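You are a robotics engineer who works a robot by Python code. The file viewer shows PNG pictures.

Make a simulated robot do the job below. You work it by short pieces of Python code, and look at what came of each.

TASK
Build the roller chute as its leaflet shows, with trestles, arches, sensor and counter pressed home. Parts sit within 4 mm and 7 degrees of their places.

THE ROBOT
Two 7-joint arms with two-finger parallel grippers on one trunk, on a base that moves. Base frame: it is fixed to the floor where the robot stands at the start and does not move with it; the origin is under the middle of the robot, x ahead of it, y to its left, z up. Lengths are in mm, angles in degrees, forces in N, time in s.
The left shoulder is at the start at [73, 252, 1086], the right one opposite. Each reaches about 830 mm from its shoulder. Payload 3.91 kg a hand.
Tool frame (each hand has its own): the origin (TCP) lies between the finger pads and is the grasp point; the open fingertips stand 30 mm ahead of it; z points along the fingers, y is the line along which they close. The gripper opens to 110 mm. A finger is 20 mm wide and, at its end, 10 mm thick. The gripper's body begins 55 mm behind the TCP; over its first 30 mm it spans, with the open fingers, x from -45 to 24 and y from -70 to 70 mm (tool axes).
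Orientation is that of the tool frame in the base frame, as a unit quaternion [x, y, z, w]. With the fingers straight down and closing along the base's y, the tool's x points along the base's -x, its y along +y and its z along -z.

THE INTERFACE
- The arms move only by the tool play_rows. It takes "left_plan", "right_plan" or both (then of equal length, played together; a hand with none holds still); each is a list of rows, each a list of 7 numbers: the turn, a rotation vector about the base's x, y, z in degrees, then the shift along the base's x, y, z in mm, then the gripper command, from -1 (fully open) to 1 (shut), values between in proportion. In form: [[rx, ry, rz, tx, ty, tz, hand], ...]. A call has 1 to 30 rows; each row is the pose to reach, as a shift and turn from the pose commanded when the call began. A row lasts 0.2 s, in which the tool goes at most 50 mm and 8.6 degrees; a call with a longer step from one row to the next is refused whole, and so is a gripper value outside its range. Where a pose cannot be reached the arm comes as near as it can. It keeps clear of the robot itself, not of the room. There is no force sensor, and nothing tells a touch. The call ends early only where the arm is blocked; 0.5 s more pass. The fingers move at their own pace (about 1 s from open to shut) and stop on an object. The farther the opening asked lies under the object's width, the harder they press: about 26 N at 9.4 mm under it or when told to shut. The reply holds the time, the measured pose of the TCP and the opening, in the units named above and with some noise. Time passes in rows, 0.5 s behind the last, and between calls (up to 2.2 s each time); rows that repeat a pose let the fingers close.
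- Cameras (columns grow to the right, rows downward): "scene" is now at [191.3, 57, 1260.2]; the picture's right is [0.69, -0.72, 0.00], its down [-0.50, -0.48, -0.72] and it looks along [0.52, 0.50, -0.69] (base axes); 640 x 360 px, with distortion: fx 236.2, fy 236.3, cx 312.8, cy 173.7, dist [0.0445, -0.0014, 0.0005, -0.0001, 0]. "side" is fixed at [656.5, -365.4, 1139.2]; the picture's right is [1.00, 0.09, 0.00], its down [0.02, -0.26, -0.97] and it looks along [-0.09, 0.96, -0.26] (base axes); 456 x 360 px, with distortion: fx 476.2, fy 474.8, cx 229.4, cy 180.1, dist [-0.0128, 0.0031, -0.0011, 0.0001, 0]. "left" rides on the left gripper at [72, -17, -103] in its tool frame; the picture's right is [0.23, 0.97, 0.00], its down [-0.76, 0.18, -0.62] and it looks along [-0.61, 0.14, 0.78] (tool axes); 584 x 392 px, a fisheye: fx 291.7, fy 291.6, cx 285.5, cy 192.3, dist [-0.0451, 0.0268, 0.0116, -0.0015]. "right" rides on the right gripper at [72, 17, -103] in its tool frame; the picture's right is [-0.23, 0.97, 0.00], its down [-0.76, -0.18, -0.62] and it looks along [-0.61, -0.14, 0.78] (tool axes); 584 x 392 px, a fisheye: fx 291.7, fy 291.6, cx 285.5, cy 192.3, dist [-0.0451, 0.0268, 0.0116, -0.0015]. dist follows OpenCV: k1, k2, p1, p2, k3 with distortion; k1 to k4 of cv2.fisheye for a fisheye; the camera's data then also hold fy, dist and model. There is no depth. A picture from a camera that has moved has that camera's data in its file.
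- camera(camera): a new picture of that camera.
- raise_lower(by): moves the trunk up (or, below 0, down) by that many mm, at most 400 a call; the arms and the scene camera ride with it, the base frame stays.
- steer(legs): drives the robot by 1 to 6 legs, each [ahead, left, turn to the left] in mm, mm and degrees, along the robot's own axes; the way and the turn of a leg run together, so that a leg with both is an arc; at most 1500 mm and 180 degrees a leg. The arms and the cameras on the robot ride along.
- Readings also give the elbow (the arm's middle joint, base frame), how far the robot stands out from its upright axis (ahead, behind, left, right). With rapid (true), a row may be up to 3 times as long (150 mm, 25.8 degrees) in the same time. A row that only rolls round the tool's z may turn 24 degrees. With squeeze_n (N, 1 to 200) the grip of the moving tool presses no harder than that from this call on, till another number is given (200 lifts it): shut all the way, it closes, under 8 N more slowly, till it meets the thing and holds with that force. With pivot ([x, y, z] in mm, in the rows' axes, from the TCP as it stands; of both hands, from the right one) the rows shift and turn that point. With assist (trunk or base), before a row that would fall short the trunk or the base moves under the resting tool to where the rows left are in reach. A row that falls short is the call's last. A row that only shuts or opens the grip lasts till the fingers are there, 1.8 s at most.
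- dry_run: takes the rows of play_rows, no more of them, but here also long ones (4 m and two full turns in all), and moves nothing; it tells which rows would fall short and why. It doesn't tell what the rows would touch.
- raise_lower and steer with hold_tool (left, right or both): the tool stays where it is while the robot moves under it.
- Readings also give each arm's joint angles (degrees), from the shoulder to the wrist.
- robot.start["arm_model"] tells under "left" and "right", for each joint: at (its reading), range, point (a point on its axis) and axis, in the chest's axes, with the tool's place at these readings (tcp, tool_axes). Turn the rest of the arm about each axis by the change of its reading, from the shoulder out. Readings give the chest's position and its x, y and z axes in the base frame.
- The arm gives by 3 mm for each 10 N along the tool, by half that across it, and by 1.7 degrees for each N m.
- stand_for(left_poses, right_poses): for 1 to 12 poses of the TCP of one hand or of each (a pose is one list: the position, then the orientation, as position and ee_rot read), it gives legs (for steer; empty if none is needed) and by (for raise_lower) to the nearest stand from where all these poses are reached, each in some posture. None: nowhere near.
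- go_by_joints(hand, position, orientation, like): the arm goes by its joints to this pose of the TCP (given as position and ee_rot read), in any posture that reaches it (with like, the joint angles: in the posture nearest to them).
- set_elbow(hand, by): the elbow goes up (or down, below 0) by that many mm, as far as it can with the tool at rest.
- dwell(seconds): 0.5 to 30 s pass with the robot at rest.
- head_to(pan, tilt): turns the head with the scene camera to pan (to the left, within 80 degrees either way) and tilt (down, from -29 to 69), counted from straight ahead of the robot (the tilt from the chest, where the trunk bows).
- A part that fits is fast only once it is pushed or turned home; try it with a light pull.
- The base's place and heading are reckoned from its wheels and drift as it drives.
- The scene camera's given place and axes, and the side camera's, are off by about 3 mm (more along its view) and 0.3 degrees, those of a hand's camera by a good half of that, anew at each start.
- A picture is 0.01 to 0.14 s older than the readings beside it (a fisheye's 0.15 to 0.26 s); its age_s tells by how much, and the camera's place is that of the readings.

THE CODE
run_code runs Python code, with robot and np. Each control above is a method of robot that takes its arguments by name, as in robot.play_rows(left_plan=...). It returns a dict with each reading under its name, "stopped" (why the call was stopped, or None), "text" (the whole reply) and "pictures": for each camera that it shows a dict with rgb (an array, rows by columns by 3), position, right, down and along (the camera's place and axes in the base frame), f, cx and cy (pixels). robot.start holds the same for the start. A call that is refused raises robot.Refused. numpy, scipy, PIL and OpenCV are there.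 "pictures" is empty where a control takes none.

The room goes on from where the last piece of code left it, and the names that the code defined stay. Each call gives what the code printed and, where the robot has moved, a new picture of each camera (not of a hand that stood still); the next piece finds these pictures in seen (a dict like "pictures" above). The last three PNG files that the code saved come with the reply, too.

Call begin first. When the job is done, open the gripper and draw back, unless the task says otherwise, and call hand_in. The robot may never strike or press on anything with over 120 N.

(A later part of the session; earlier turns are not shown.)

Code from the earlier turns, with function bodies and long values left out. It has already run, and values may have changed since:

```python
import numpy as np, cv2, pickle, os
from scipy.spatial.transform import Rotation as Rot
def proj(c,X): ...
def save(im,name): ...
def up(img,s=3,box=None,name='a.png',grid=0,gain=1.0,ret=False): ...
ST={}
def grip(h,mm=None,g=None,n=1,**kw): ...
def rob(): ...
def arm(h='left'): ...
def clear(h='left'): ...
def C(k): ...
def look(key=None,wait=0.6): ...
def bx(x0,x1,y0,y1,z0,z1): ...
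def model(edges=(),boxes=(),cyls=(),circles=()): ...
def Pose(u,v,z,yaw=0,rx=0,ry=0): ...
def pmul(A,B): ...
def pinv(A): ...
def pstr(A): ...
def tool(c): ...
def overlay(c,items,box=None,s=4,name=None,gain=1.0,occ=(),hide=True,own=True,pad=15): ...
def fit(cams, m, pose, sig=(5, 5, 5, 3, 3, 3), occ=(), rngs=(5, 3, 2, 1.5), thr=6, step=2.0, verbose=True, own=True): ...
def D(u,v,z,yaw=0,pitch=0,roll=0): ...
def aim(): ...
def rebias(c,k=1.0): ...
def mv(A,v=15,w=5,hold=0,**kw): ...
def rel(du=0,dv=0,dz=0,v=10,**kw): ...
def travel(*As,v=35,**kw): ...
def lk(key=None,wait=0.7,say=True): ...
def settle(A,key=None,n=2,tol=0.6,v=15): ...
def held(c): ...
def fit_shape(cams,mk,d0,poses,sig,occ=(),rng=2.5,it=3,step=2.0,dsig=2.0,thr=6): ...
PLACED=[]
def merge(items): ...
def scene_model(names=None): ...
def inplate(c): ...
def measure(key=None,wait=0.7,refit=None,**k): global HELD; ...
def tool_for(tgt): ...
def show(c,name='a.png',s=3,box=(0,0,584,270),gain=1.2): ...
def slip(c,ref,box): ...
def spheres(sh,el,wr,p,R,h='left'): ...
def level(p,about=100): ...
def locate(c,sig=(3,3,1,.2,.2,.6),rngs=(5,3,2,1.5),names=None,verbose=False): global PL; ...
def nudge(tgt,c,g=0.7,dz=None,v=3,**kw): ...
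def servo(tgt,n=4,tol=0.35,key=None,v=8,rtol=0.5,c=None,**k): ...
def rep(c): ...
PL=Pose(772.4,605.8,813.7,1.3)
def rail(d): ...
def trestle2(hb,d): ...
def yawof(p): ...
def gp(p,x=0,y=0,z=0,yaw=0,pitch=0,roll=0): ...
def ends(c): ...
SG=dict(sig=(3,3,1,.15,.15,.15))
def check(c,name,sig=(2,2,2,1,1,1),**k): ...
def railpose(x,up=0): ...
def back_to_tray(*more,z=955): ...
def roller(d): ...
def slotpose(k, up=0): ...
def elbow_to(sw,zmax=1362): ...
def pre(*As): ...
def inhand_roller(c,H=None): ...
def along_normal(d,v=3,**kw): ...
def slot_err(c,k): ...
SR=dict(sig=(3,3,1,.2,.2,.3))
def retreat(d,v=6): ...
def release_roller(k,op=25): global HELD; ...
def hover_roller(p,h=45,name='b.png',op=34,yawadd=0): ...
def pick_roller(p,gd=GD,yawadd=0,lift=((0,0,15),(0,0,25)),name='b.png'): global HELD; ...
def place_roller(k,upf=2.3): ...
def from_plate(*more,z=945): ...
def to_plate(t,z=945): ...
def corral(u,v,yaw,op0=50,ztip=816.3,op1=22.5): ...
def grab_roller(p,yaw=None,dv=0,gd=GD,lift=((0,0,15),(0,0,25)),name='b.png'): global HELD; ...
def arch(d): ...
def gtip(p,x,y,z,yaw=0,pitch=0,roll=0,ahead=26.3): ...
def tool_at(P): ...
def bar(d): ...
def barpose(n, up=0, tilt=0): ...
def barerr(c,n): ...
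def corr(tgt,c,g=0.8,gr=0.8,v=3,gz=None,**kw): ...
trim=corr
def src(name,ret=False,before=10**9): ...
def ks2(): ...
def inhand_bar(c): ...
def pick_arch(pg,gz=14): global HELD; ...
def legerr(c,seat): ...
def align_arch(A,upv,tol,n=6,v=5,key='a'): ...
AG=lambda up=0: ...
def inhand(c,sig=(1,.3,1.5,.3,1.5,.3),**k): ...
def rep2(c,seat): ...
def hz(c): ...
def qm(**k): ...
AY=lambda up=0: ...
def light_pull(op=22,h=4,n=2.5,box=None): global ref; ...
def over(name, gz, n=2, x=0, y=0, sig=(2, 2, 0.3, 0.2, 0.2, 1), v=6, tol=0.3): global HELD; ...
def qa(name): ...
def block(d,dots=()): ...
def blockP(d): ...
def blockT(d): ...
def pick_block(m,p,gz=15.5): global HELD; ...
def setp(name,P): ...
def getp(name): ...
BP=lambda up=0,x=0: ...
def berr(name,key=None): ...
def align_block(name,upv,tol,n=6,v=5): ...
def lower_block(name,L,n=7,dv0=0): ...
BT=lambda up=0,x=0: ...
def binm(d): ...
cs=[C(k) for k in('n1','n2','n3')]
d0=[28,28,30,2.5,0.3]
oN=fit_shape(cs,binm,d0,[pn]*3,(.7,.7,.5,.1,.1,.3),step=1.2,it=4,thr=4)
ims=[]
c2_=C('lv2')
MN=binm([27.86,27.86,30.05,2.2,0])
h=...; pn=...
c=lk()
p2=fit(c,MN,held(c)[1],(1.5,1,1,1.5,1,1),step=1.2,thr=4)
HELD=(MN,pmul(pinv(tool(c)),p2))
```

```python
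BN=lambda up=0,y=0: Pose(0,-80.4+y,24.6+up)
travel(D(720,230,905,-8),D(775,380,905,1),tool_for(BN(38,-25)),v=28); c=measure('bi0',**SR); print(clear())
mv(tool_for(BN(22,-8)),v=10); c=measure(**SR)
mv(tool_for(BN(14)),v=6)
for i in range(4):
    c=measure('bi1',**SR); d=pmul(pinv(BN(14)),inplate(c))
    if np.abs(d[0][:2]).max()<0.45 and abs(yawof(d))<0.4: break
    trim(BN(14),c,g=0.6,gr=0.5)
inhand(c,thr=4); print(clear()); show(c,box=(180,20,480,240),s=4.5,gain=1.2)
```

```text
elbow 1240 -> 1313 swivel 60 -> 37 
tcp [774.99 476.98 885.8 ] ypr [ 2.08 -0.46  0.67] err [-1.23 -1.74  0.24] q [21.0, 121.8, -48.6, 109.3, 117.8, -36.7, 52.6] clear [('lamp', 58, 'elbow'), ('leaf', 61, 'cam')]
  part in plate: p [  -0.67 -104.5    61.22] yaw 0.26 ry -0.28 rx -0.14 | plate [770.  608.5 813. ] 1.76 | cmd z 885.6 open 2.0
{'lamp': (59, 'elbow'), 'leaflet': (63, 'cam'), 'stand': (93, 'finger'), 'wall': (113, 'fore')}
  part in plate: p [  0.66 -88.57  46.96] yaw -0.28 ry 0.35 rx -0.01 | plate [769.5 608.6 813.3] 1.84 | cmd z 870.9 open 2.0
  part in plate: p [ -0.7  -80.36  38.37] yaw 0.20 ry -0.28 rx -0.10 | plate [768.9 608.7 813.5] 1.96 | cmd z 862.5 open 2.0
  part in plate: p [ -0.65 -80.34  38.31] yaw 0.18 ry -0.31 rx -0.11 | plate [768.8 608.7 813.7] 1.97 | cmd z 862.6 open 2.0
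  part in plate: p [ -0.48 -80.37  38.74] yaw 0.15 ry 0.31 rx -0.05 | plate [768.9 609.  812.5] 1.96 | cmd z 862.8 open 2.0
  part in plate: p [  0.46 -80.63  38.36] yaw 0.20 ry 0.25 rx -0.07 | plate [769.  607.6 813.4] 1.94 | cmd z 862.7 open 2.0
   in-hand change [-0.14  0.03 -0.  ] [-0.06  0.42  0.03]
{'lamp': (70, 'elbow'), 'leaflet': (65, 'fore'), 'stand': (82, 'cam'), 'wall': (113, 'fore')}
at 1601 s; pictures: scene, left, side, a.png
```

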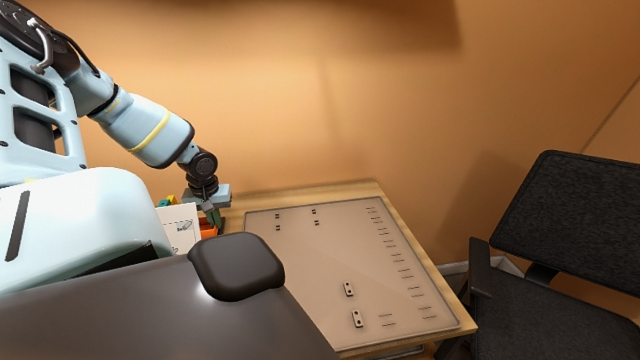

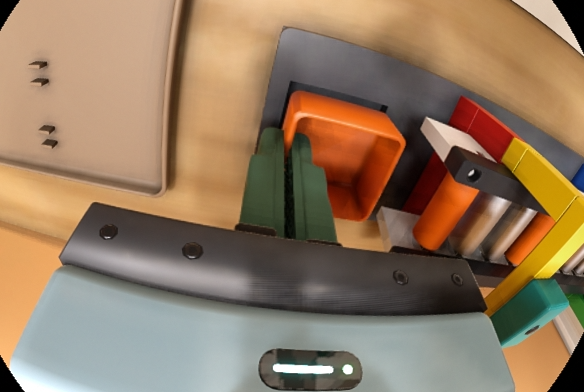

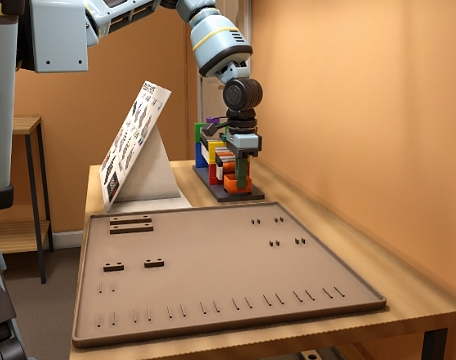

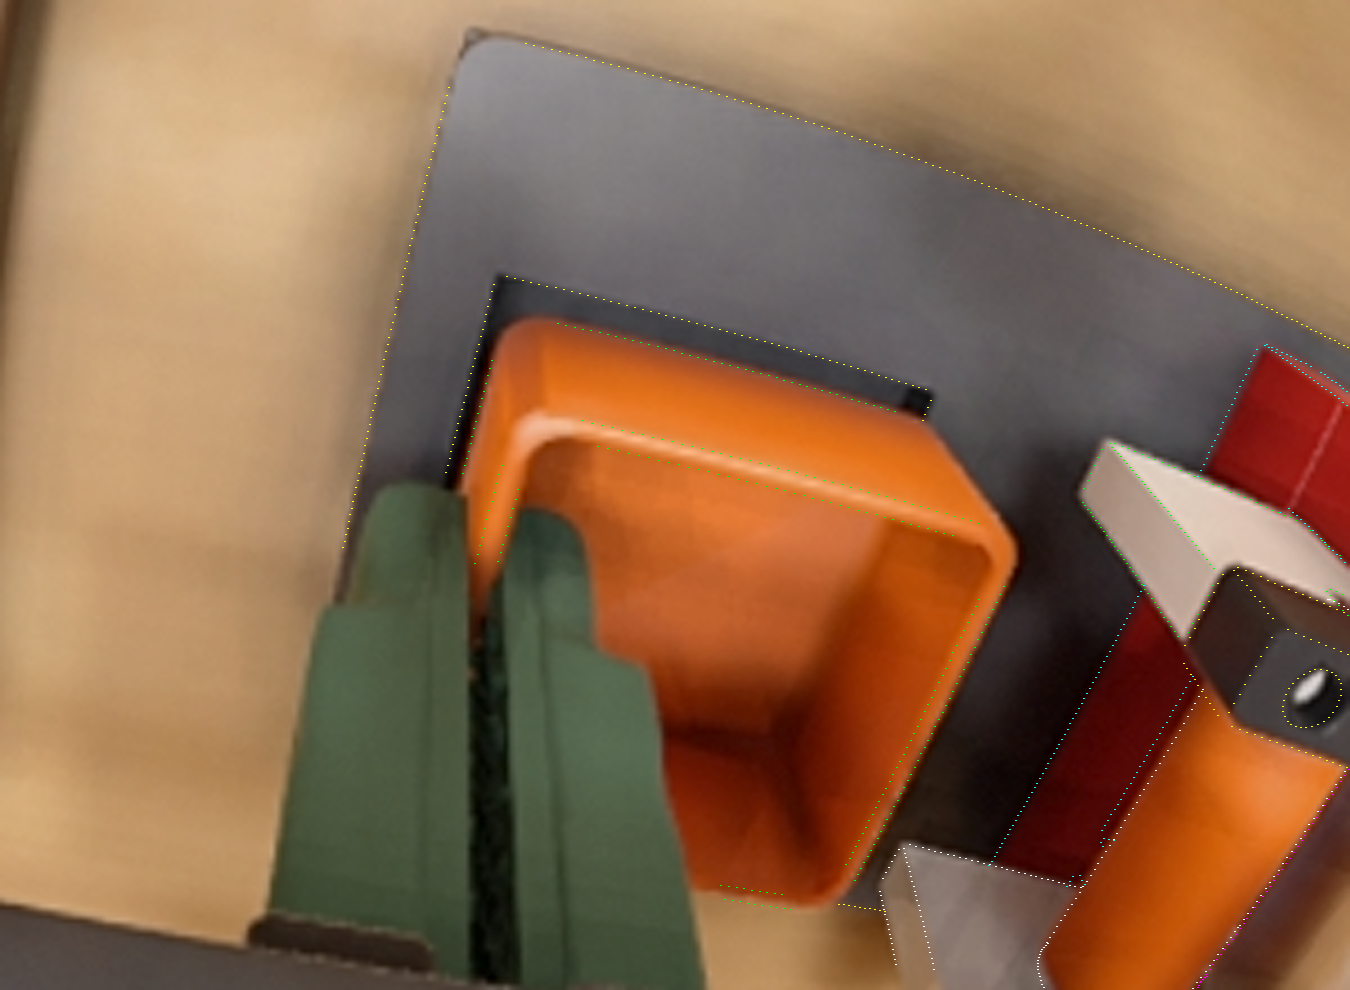

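```python
for n in ['trim','rel','measure','grip','check','show']:
    try: src(n)
    except Exception as e: print(n,e)
c=measure(**SR)
```

```text
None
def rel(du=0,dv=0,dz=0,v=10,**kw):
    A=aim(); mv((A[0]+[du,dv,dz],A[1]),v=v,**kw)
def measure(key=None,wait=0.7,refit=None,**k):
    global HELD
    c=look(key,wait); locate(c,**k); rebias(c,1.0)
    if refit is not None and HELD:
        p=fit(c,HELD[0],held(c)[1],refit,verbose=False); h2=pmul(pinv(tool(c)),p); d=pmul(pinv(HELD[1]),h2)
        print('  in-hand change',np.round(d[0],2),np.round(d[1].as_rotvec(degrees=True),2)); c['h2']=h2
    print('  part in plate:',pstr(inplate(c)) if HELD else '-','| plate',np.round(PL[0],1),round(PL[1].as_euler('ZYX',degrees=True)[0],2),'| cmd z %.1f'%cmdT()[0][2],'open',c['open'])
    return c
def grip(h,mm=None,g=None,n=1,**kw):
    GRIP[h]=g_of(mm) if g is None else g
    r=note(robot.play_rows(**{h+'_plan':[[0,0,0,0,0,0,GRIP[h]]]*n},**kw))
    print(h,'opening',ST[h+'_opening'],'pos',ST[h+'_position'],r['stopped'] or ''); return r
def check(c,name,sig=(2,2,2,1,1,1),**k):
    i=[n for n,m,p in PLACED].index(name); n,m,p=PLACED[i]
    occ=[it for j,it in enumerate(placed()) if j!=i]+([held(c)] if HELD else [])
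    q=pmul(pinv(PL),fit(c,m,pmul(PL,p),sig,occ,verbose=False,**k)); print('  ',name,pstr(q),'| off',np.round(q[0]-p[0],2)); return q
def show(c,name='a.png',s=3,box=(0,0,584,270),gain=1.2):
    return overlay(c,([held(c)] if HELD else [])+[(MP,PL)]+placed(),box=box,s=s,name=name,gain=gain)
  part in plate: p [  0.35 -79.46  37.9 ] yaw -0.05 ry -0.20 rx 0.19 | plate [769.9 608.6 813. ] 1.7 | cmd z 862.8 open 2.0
at 1602 s; pictures: scene, side
```

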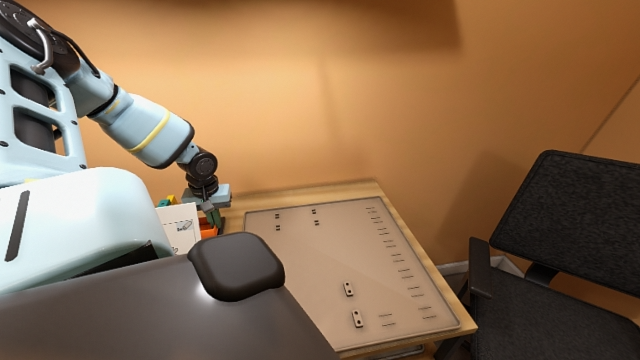

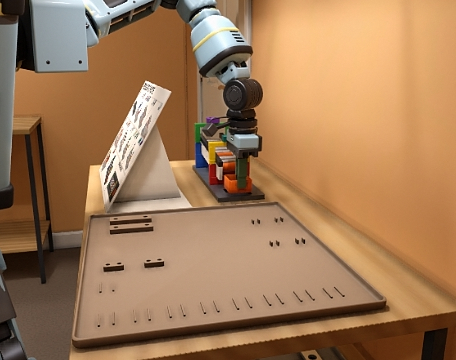

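```python
trim(BN(10.5),c,g=0.7,gr=0.3,gz=0.9,v=2)
c=measure(**SR); show(c,'a.png',s=2,box=(0,0,584,392))
```

```text
part in plate: p [ -0.22 -80.82  36.5 ] yaw -0.13 ry -0.02 rx 0.18 | plate [769.7 609.1 813.1] 1.78 | cmd z 860.4 open 2.0
at 1604 s; pictures: scene, side, a.png
```

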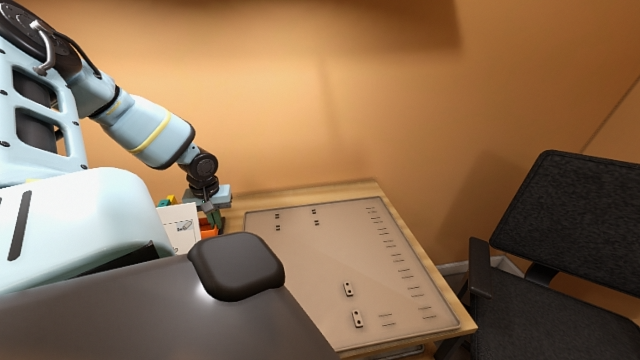

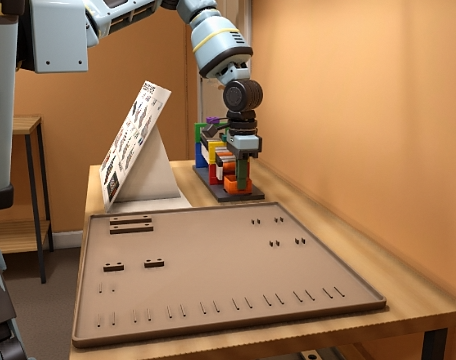

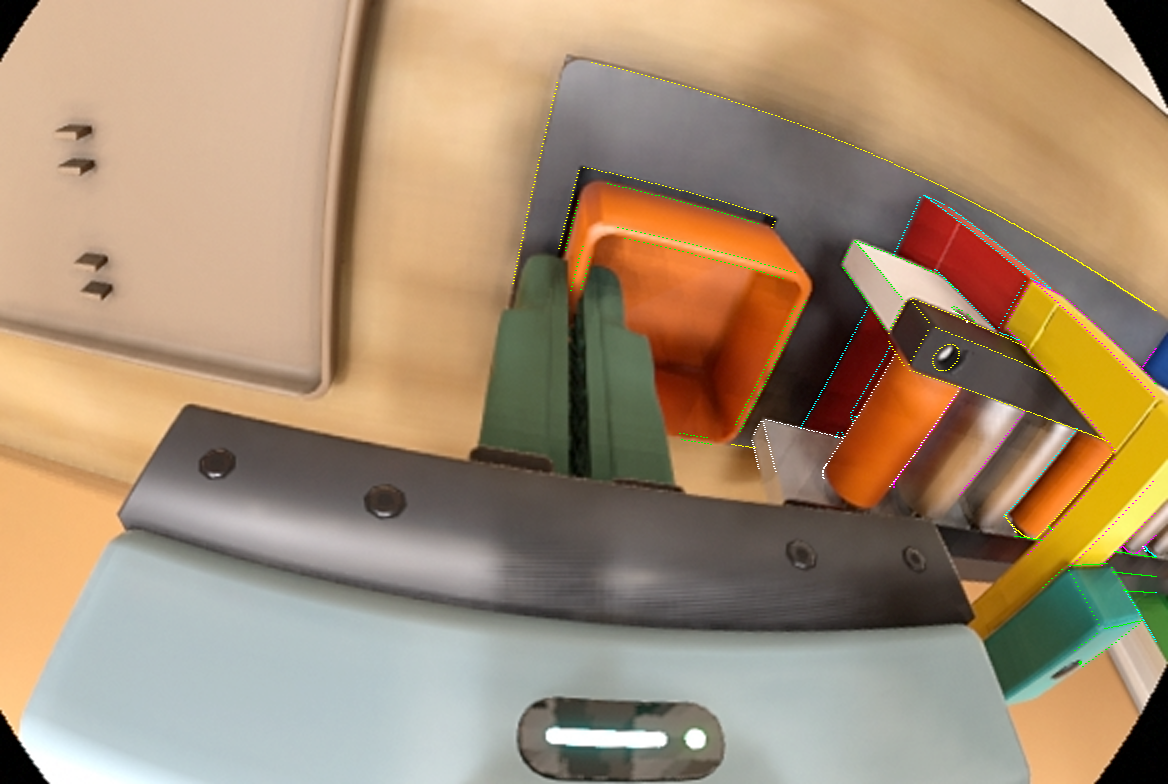

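```python
for i in range(3):
    rel(dz=-2.5,v=1.5); c=measure(**SR)
show(c,'a.png',s=3,box=(200,20,500,270))
```

```text
part in plate: p [ -0.2  -80.73  33.61] yaw -0.15 ry -0.10 rx 0.09 | plate [770.7 608.3 812.9] 1.8 | cmd z 857.9 open 2.0
  part in plate: p [ -0.22 -80.84  31.57] yaw -0.14 ry -0.04 rx 0.19 | plate [770.4 608.9 812.9] 1.85 | cmd z 855.4 open 2.0
  part in plate: p [ -0.22 -80.83  29.05] yaw -0.12 ry -0.14 rx 0.08 | plate [769.4 608.8 813.1] 1.8 | cmd z 852.9 open 2.0
at 1608 s; pictures: scene, left, side, a.png
```

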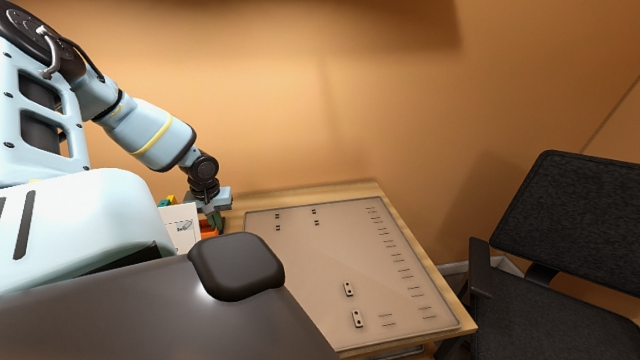

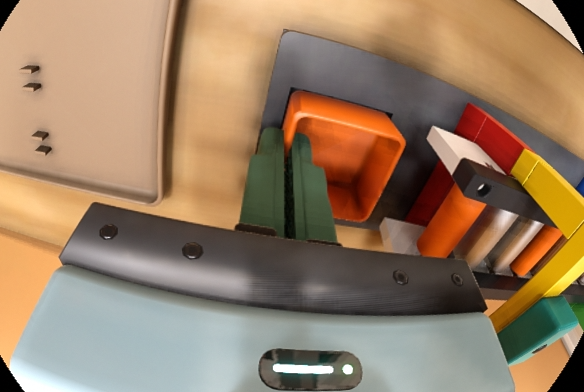

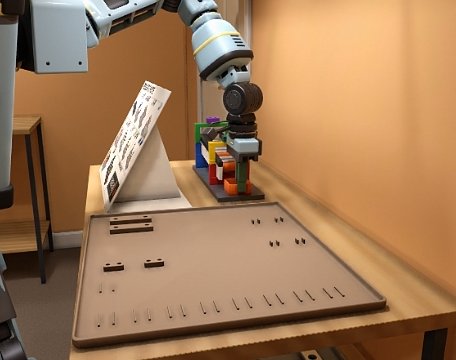

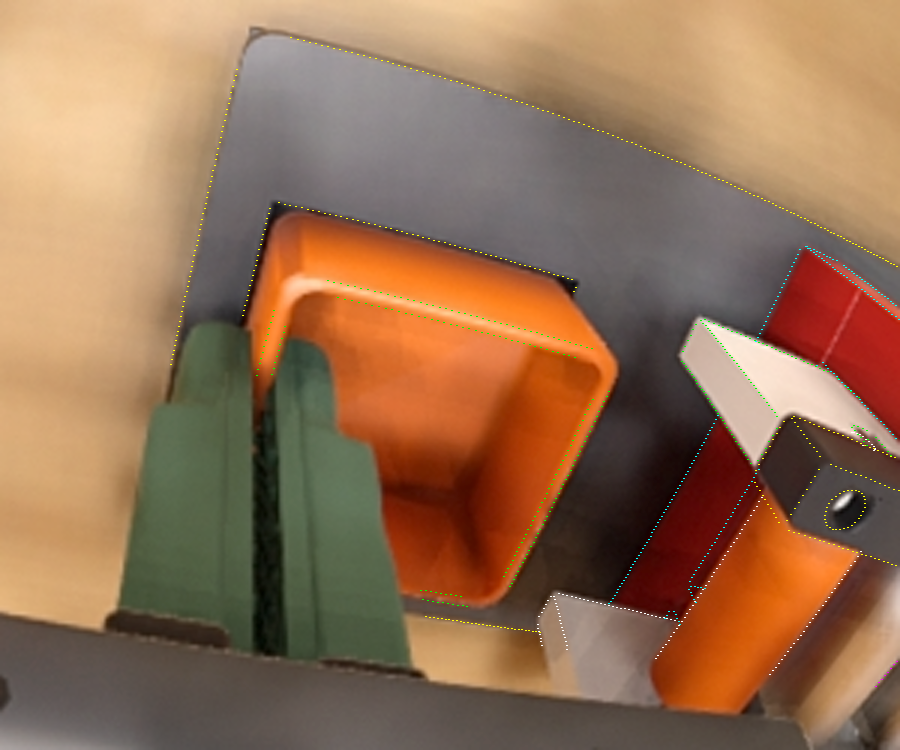

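```python
for dz in (-2,-1.5,-1.2):
    rel(dz=dz,v=1.2); c=measure(**SR); print(ST['left_position'])
show(c,'a.png',s=3,box=(200,20,500,270))
```

```text
part in plate: p [ -0.32 -80.78  26.37] yaw -0.16 ry -0.13 rx 0.09 | plate [770.2 608.5 813.1] 1.82 | cmd z 850.9 open 2.0
[570.5, 724.5, 850.4]
  part in plate: p [ -0.36 -80.87  25.57] yaw -0.18 ry -0.11 rx 0.14 | plate [769.9 608.2 813.7] 1.86 | cmd z 849.4 open 2.0
[570.6, 724.1, 850.4]
  part in plate: p [ -0.32 -80.92  25.17] yaw -0.16 ry -0.29 rx 0.11 | plate [770.2 607.9 813.6] 1.79 | cmd z 848.2 open 2.0
[570.6, 724.0, 850.1]
at 1612 s; pictures: scene, left, side, a.png
```

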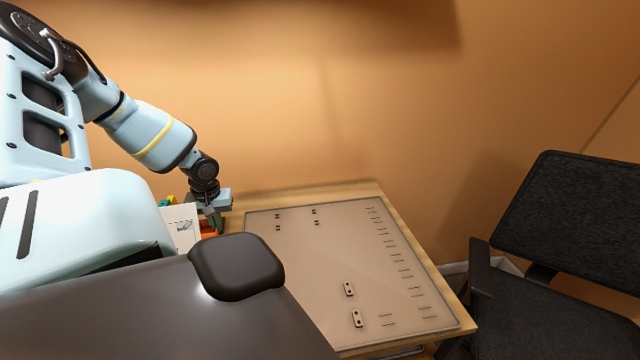

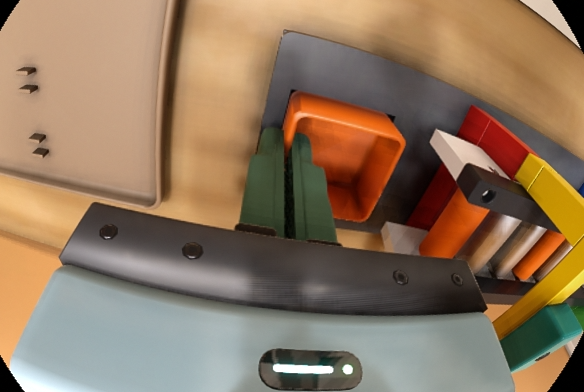

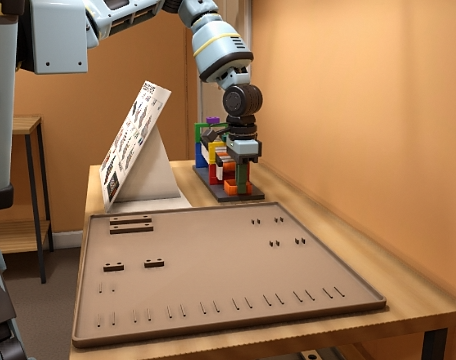

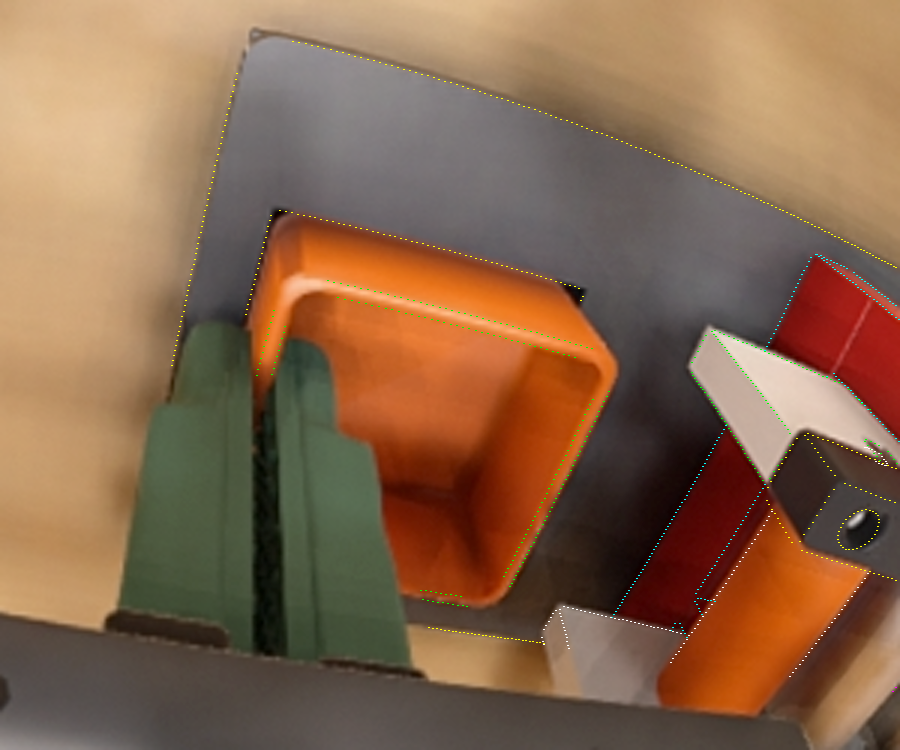

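```python
rel(dz=1.2,v=1.2)
grip('left',16,n=2); HELD=None
rel(dz=15,v=4); rel(dz=30,v=8)
PLACED.append(('bin',MN,BN(0)))
c=measure(**SR); check(c,'bin'); show(c,'a.png',s=2,box=(0,0,584,392))
```

```text
left opening 16.1 pos [570.5, 724.0, 850.1] 
  part in plate: - | plate [770.4 608.5 813.7] 1.81 | cmd z 894.4 open 16.1
   bin p [ -0.35 -80.53  24.64] yaw -0.31 ry -1.02 rx -0.45 | off [-0.35 -0.13  0.04]
at 1616 s; pictures: scene, left, side, a.png
```

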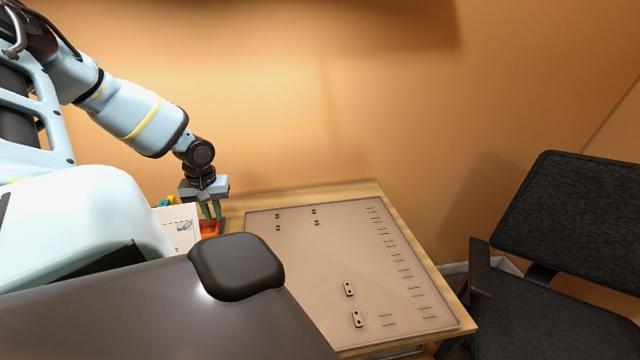

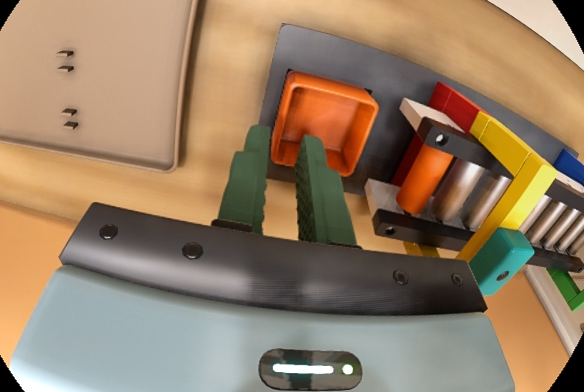

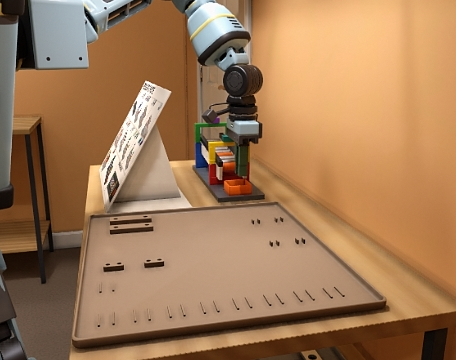

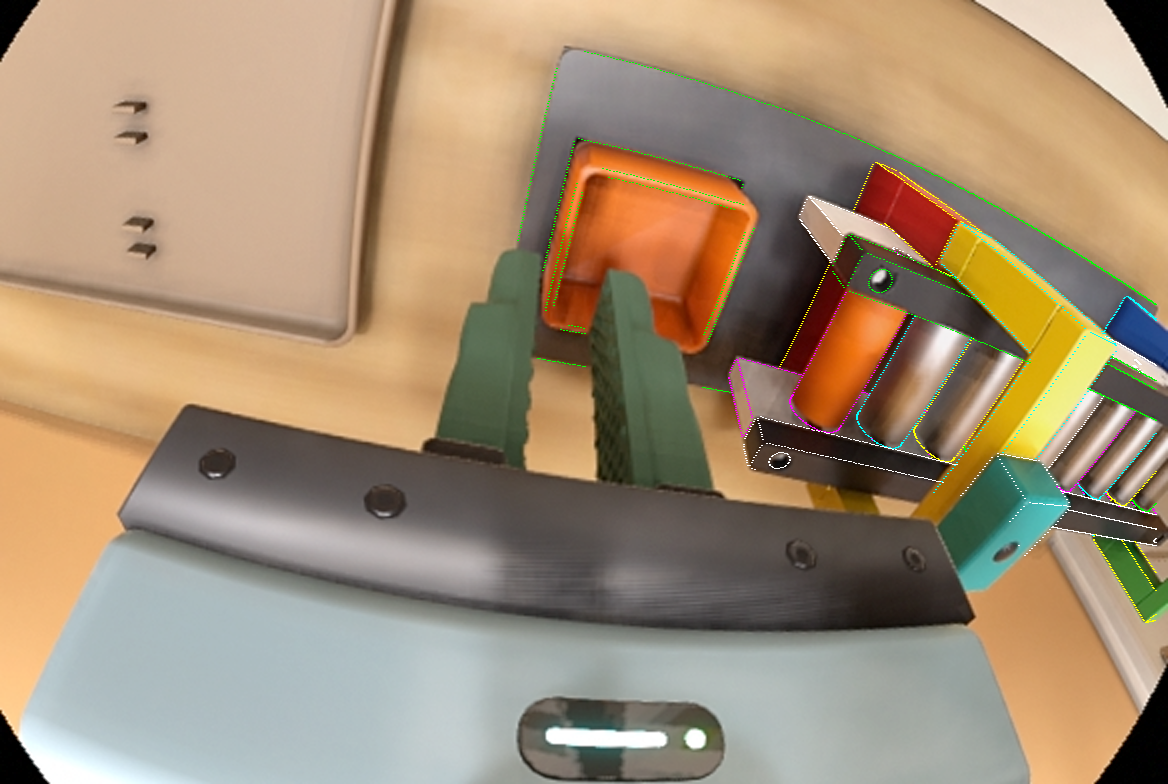

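```python
print(aim()[0], aim()[1].as_euler('ZYX',degrees=True))
travel(D(765,480,930,0,0,5),D(765,480,960,0,0,35))
c=measure(**SR)
for n,m,p in list(PLACED):
    try: check(c,n)
    except Exception as e: print(n,'err',e)
show(c,'a.png',s=2,box=(0,0,584,392))
from PIL import Image
Image.fromarray(c['rgb']).resize((1168,784),Image.LANCZOS).save('b.png')
```

```text
[774.5  501.1  894.74] [-178.21   -0.66  178.93]
  elbow 1353 -> 1311 swivel 30 -> 44 
tcp [765.24 479.69 959.5 ] ypr [ 0.07  0.29 34.87] err [-1.12 -1.57 -0.12] q [11.8, 121.9, -24.1, 110.2, 100.5, -79.6, 72.9] clear [('lamp', 27, 'elbow'), ('leaf', 35, 'cam')]
  part in plate: - | plate [769.3 608.6 812.6] 1.64 | cmd z 959.6 open 16.1
   red p [1.11 0.27 0.19] yaw -0.19 ry -0.19 rx 0.25 | off [1.11 0.27 0.19]
   blue p [  0.72 194.89  -0.01] yaw -0.26 ry -0.22 rx -0.21 | off [ 0.72  0.09 -0.01]
   railF p [31.64 93.6  69.54] yaw -89.80 ry 5.85 rx -0.10 | off [-0.16 -0.3  -0.11]
   railN p [-31.83  93.76  69.26] yaw -89.80 ry 5.63 rx -0.54 | off [ 0.37 -0.64 -0.39]
   ro1 p [  0.31 205.07  69.44] yaw -0.00 ry 0.02 rx 31.00 | off [ 0.51 -1.35 -3.46]
   ro2 p [  0.2  178.22  69.33] yaw -0.01 ry 0.01 rx 31.00 | off [ 0.4  -0.36 -0.65]
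   ro3 p [  0.26 150.4   66.62] yaw 0.00 ry -0.02 rx 31.00 | off [ 0.46 -0.33 -0.43]
   ro4 p [ -0.35 122.75  63.77] yaw -0.02 ry 0.04 rx 31.00 | off [-0.15 -0.14 -0.35]
   ro5 p [-0.2  94.94 61.01] yaw -0.02 ry 0.04 rx 31.00 | off [-0.   -0.1  -0.19]
   ro6 p [-1.18 67.49 58.08] yaw -0.01 ry 0.03 rx 31.00 | off [-0.98  0.3  -0.19]
   ro7 p [ 0.17 39.95 55.72] yaw 0.15 ry -0.21 rx 31.00 | off [0.37 0.6  0.38]
   ro8 p [ 0.16 10.93 52.67] yaw 0.01 ry -0.02 rx 31.00 | off [ 0.36 -0.57  0.26]
   ro9 p [ -0.09 -16.83  49.63] yaw 0.09 ry -0.02 rx 31.00 | off [ 0.11 -0.48  0.14]
   barF p [31.99 92.65 81.61] yaw -89.75 ry 5.93 rx -0.07 | off [ 0.33 -0.07 -0.04]
   barN p [-31.94  93.12  81.59] yaw -89.90 ry 6.05 rx 0.07 | off [ 0.31  0.12 -0.01]
   green p [  0.21 196.33 130.33] yaw -0.14 ry -0.07 rx 0.41 | off [ 0.51  1.08 -1.27]
   yellow p [  0.39  -0.03 110.9 ] yaw 0.22 ry -0.07 rx 0.18 | off [ 0.84 -0.43 -0.8 ]
   purple p [ -0.18 195.14 146.79] yaw -0.19 ry -0.02 rx 0.08 | off [ 0.12 -0.11 -0.81]
   teal p [ -0.07   0.07 126.83] yaw -0.49 ry -0.02 rx -0.01 | off [ 0.38 -0.33 -0.57]
   bin p [  0.88 -80.44  23.64] yaw 0.09 ry -1.00 rx 0.46 | off [ 0.88 -0.04 -0.96]
at 1621 s; pictures: scene, left, side, a.png, b.png
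```

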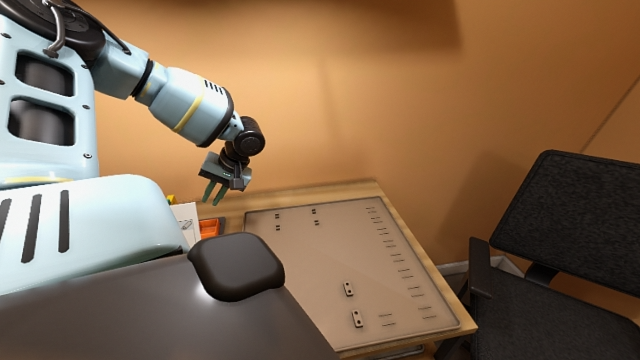

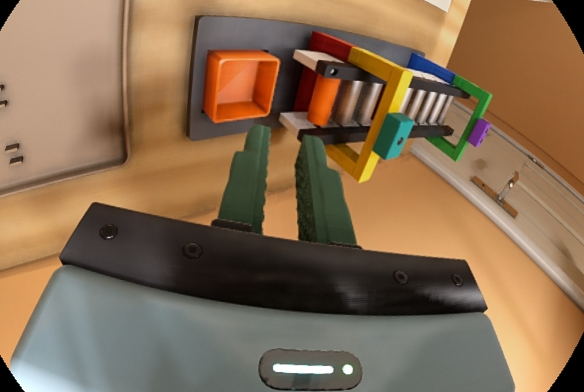

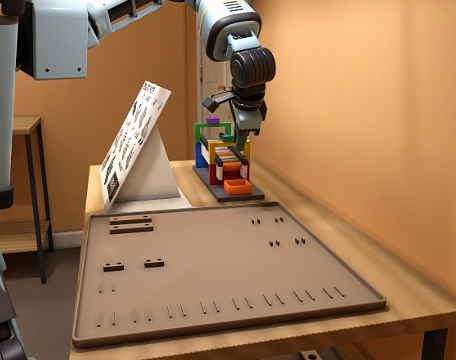

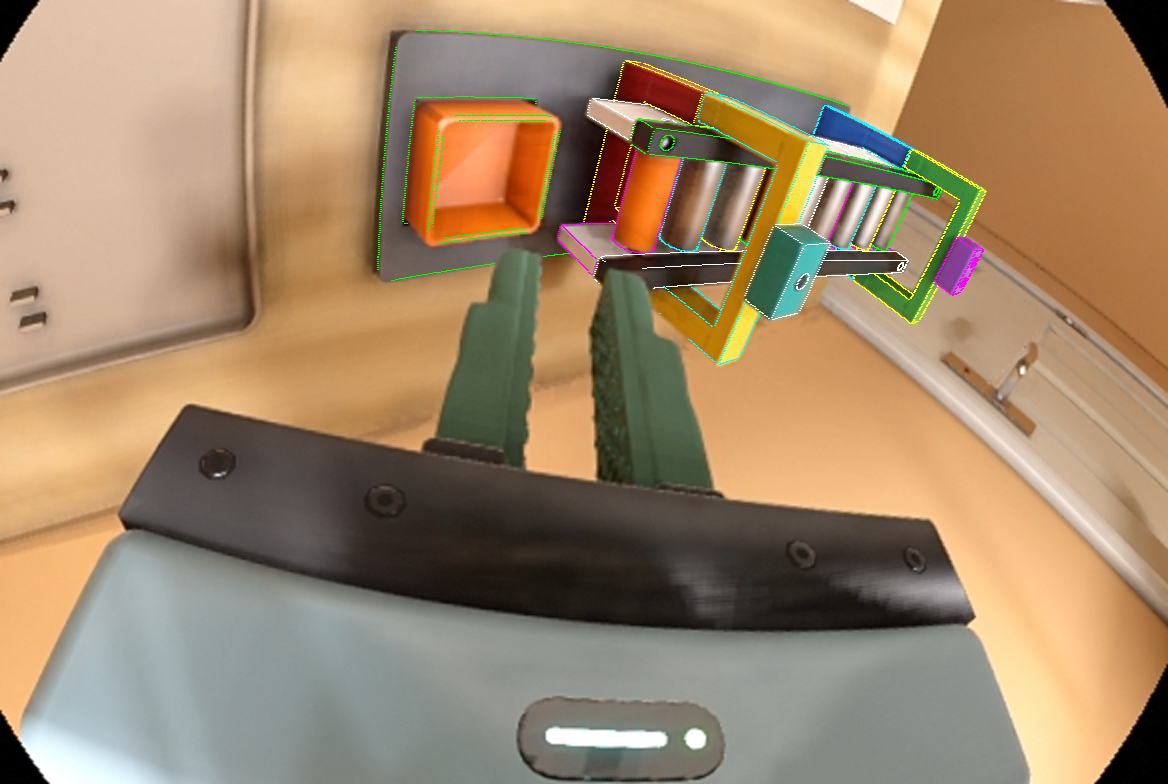

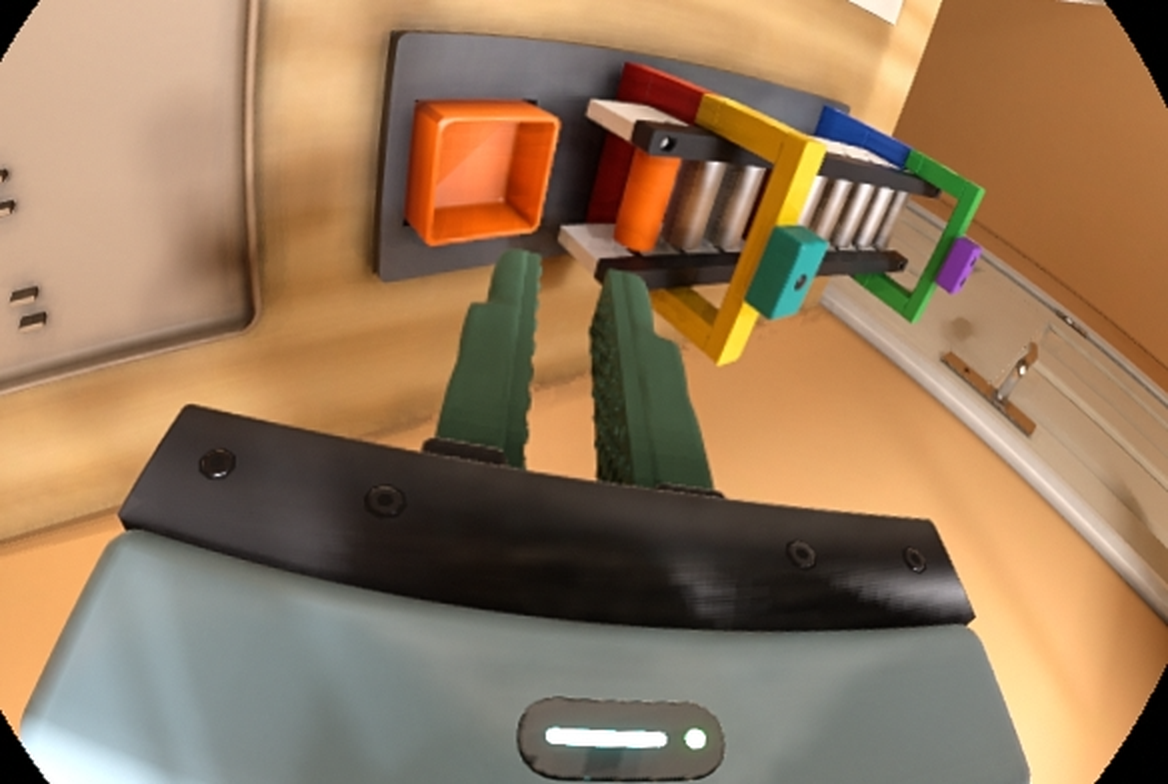

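```python
for n in ['travel','clear','pre','stand','D']:
    try: print(src(n))
    except Exception as e: print(n,e)
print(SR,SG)
show(c,'a.png',s=8,box=(380,40,510,170))
Image.fromarray(c['rgb'][40:170,380:510]).resize((1040,1040),Image.LANCZOS).save('b.png')
```

```text
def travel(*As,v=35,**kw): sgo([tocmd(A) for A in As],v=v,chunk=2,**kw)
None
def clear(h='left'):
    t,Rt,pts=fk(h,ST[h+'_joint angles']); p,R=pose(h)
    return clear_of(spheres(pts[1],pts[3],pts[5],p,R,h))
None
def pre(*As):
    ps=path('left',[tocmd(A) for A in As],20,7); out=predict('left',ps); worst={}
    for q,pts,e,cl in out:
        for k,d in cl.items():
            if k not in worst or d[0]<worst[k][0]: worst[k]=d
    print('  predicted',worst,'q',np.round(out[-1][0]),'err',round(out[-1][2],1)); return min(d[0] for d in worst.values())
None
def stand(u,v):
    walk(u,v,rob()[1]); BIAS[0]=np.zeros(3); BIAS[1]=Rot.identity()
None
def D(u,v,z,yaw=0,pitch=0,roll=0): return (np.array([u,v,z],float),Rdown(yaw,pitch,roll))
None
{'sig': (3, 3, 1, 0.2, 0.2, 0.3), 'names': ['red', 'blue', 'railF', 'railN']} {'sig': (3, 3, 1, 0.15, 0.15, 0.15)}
at 1621 s; pictures: a.png, b.png
```

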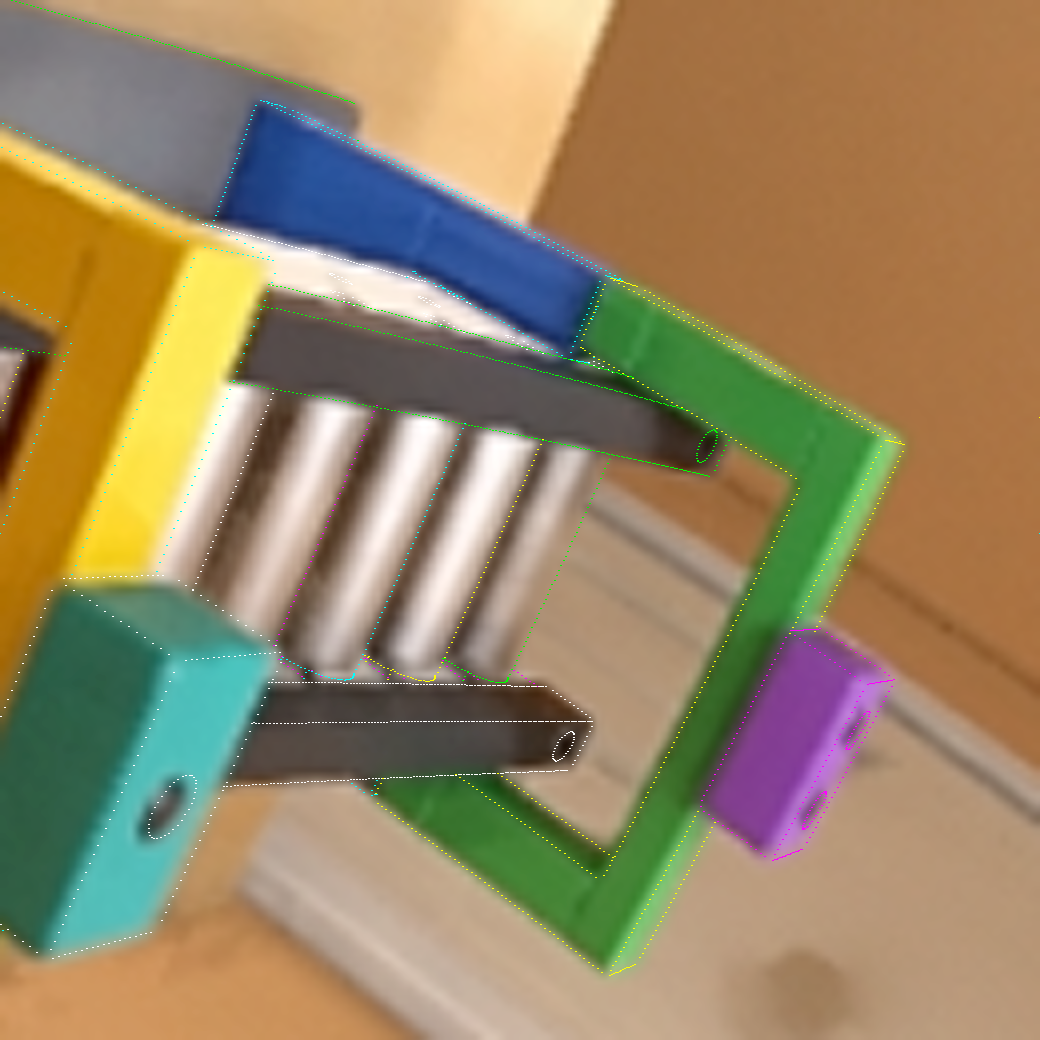

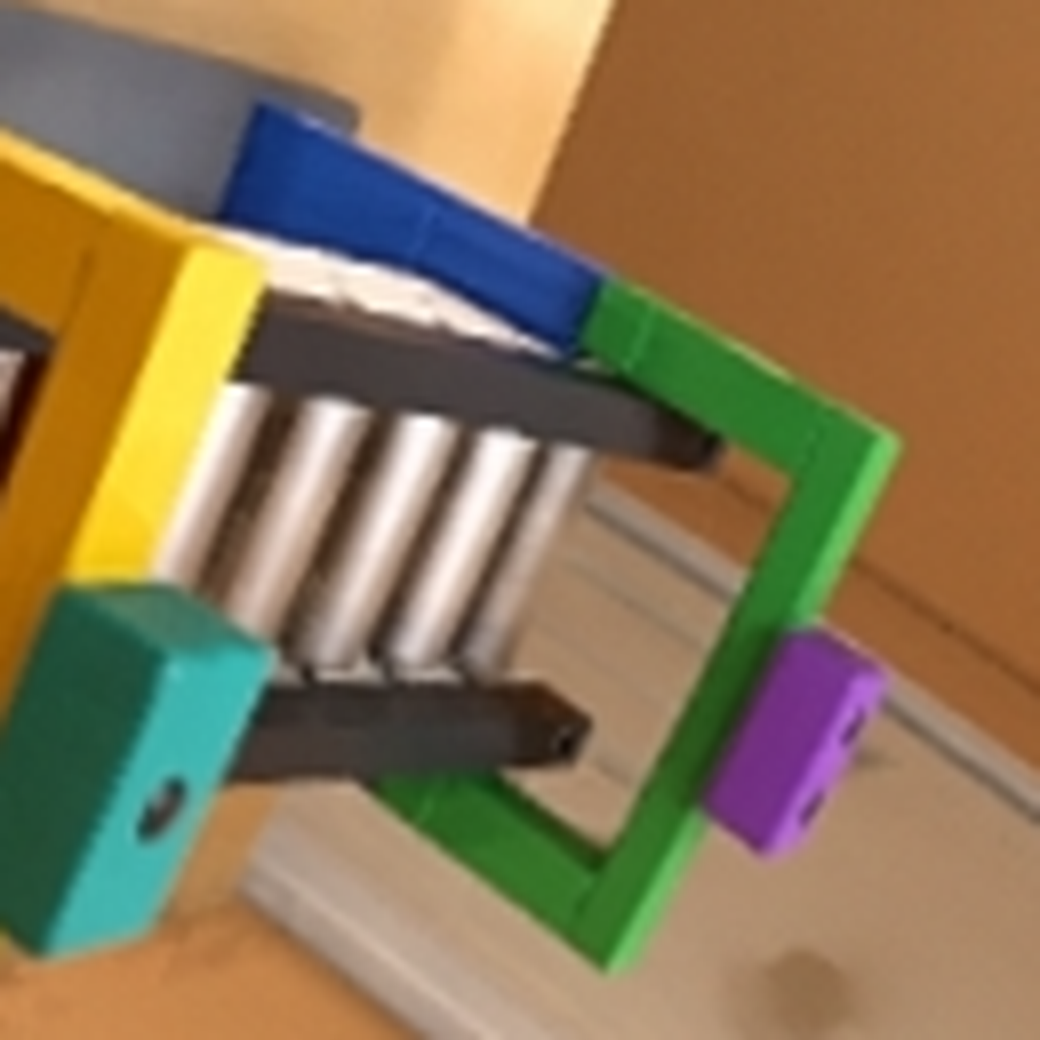

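```python
for A in [D(785,640,1030,0,0,15),D(785,680,1030,0,0,15),D(790,700,1025,0,0,10)]:
    print(pre(D(775,490,1025,0,0,20),A))
```

```text
predicted {'lamp': (37, 'elbow'), 'leaflet': (45, 'cam'), 'stand': (118, 'finger'), 'wall': (103, 'fore')} q [ 54. 136. -67. 105. 111. -67.  34.] err 0.0
37
  predicted {'lamp': (37, 'elbow'), 'leaflet': (45, 'cam'), 'stand': (118, 'finger'), 'wall': (103, 'fore')} q [ 57. 137. -73. 102. 112. -66.  27.] err 0.0
37
  predicted {'lamp': (37, 'elbow'), 'leaflet': (45, 'cam'), 'stand': (118, 'finger'), 'wall': (98, 'fore')} q [ 62. 136. -77.  97. 115. -66.  20.] err 0.0
37
at 1621 s; pictures: none, as the robot has not moved
```

```python
travel(D(775,490,1025,0,0,20),D(785,680,1030,0,0,15),v=25)
c=measure(**SG)
for n in ['ro1','ro2','ro3','ro4','ro5','ro6','green','purple','barF','barN']:
    try: check(c,n)
    except Exception as e: print(n,'err',e)
show(c,'a.png',s=4,box=(130,0,430,220))
Image.fromarray(c['rgb'][0:220,130:430]).resize((1200,880),Image.LANCZOS).save('b.png')
```

```text
elbow 1343 -> 1323 swivel 45 -> 52 
  elbow 1344 -> 1323 swivel 49 -> 56 
tcp [ 784.87  681.19 1029.6 ] ypr [ 0.04 -0.13 15.28] err [-1.43 -0.71 -0.93] q [67.1, 134.8, -73.2, 102.1, 104.6, -73.4, 30.5] clear [('lamp', 37, 'elbow'), ('leaf', 49, 'cam')]
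  part in plate: - | plate [769.3 607.9 813.4] 1.64 | cmd z 1030.5 open 16.1
   ro1 p [ -0.01 206.33  72.93] yaw -0.03 ry -0.05 rx 31.00 | off [ 0.19 -0.09  0.03]
   ro2 p [ -0.   178.    70.37] yaw -0.09 ry -0.09 rx 31.00 | off [ 0.2  -0.58  0.39]
   ro3 p [  0.48 150.27  67.97] yaw -0.19 ry -0.08 rx 31.00 | off [ 0.68 -0.46  0.92]
   ro4 p [ -0.03 122.33  65.1 ] yaw -0.06 ry -0.13 rx 31.00 | off [ 0.17 -0.55  0.98]
   ro5 p [ 0.89 94.68 61.87] yaw -0.19 ry -0.06 rx 31.00 | off [ 1.09 -0.35  0.68]
   ro6 p [ 0.18 66.61 59.12] yaw -0.09 ry -0.18 rx 31.00 | off [ 0.38 -0.58  0.85]
   green p [ -0.34 195.91 131.08] yaw -0.29 ry -0.38 rx 0.30 | off [-0.04  0.66 -0.52]
   purple p [ -0.42 195.14 147.46] yaw -0.13 ry 0.12 rx -0.01 | off [-0.12 -0.11 -0.14]
   barF p [31.78 92.12 81.32] yaw -89.98 ry 5.88 rx 0.04 | off [ 0.13 -0.6  -0.33]
   barN p [-32.69  94.04  82.75] yaw -90.16 ry 6.10 rx 1.60 | off [-0.44  1.03  1.16]
at 1627 s; pictures: scene, left, side, a.png, b.png
```

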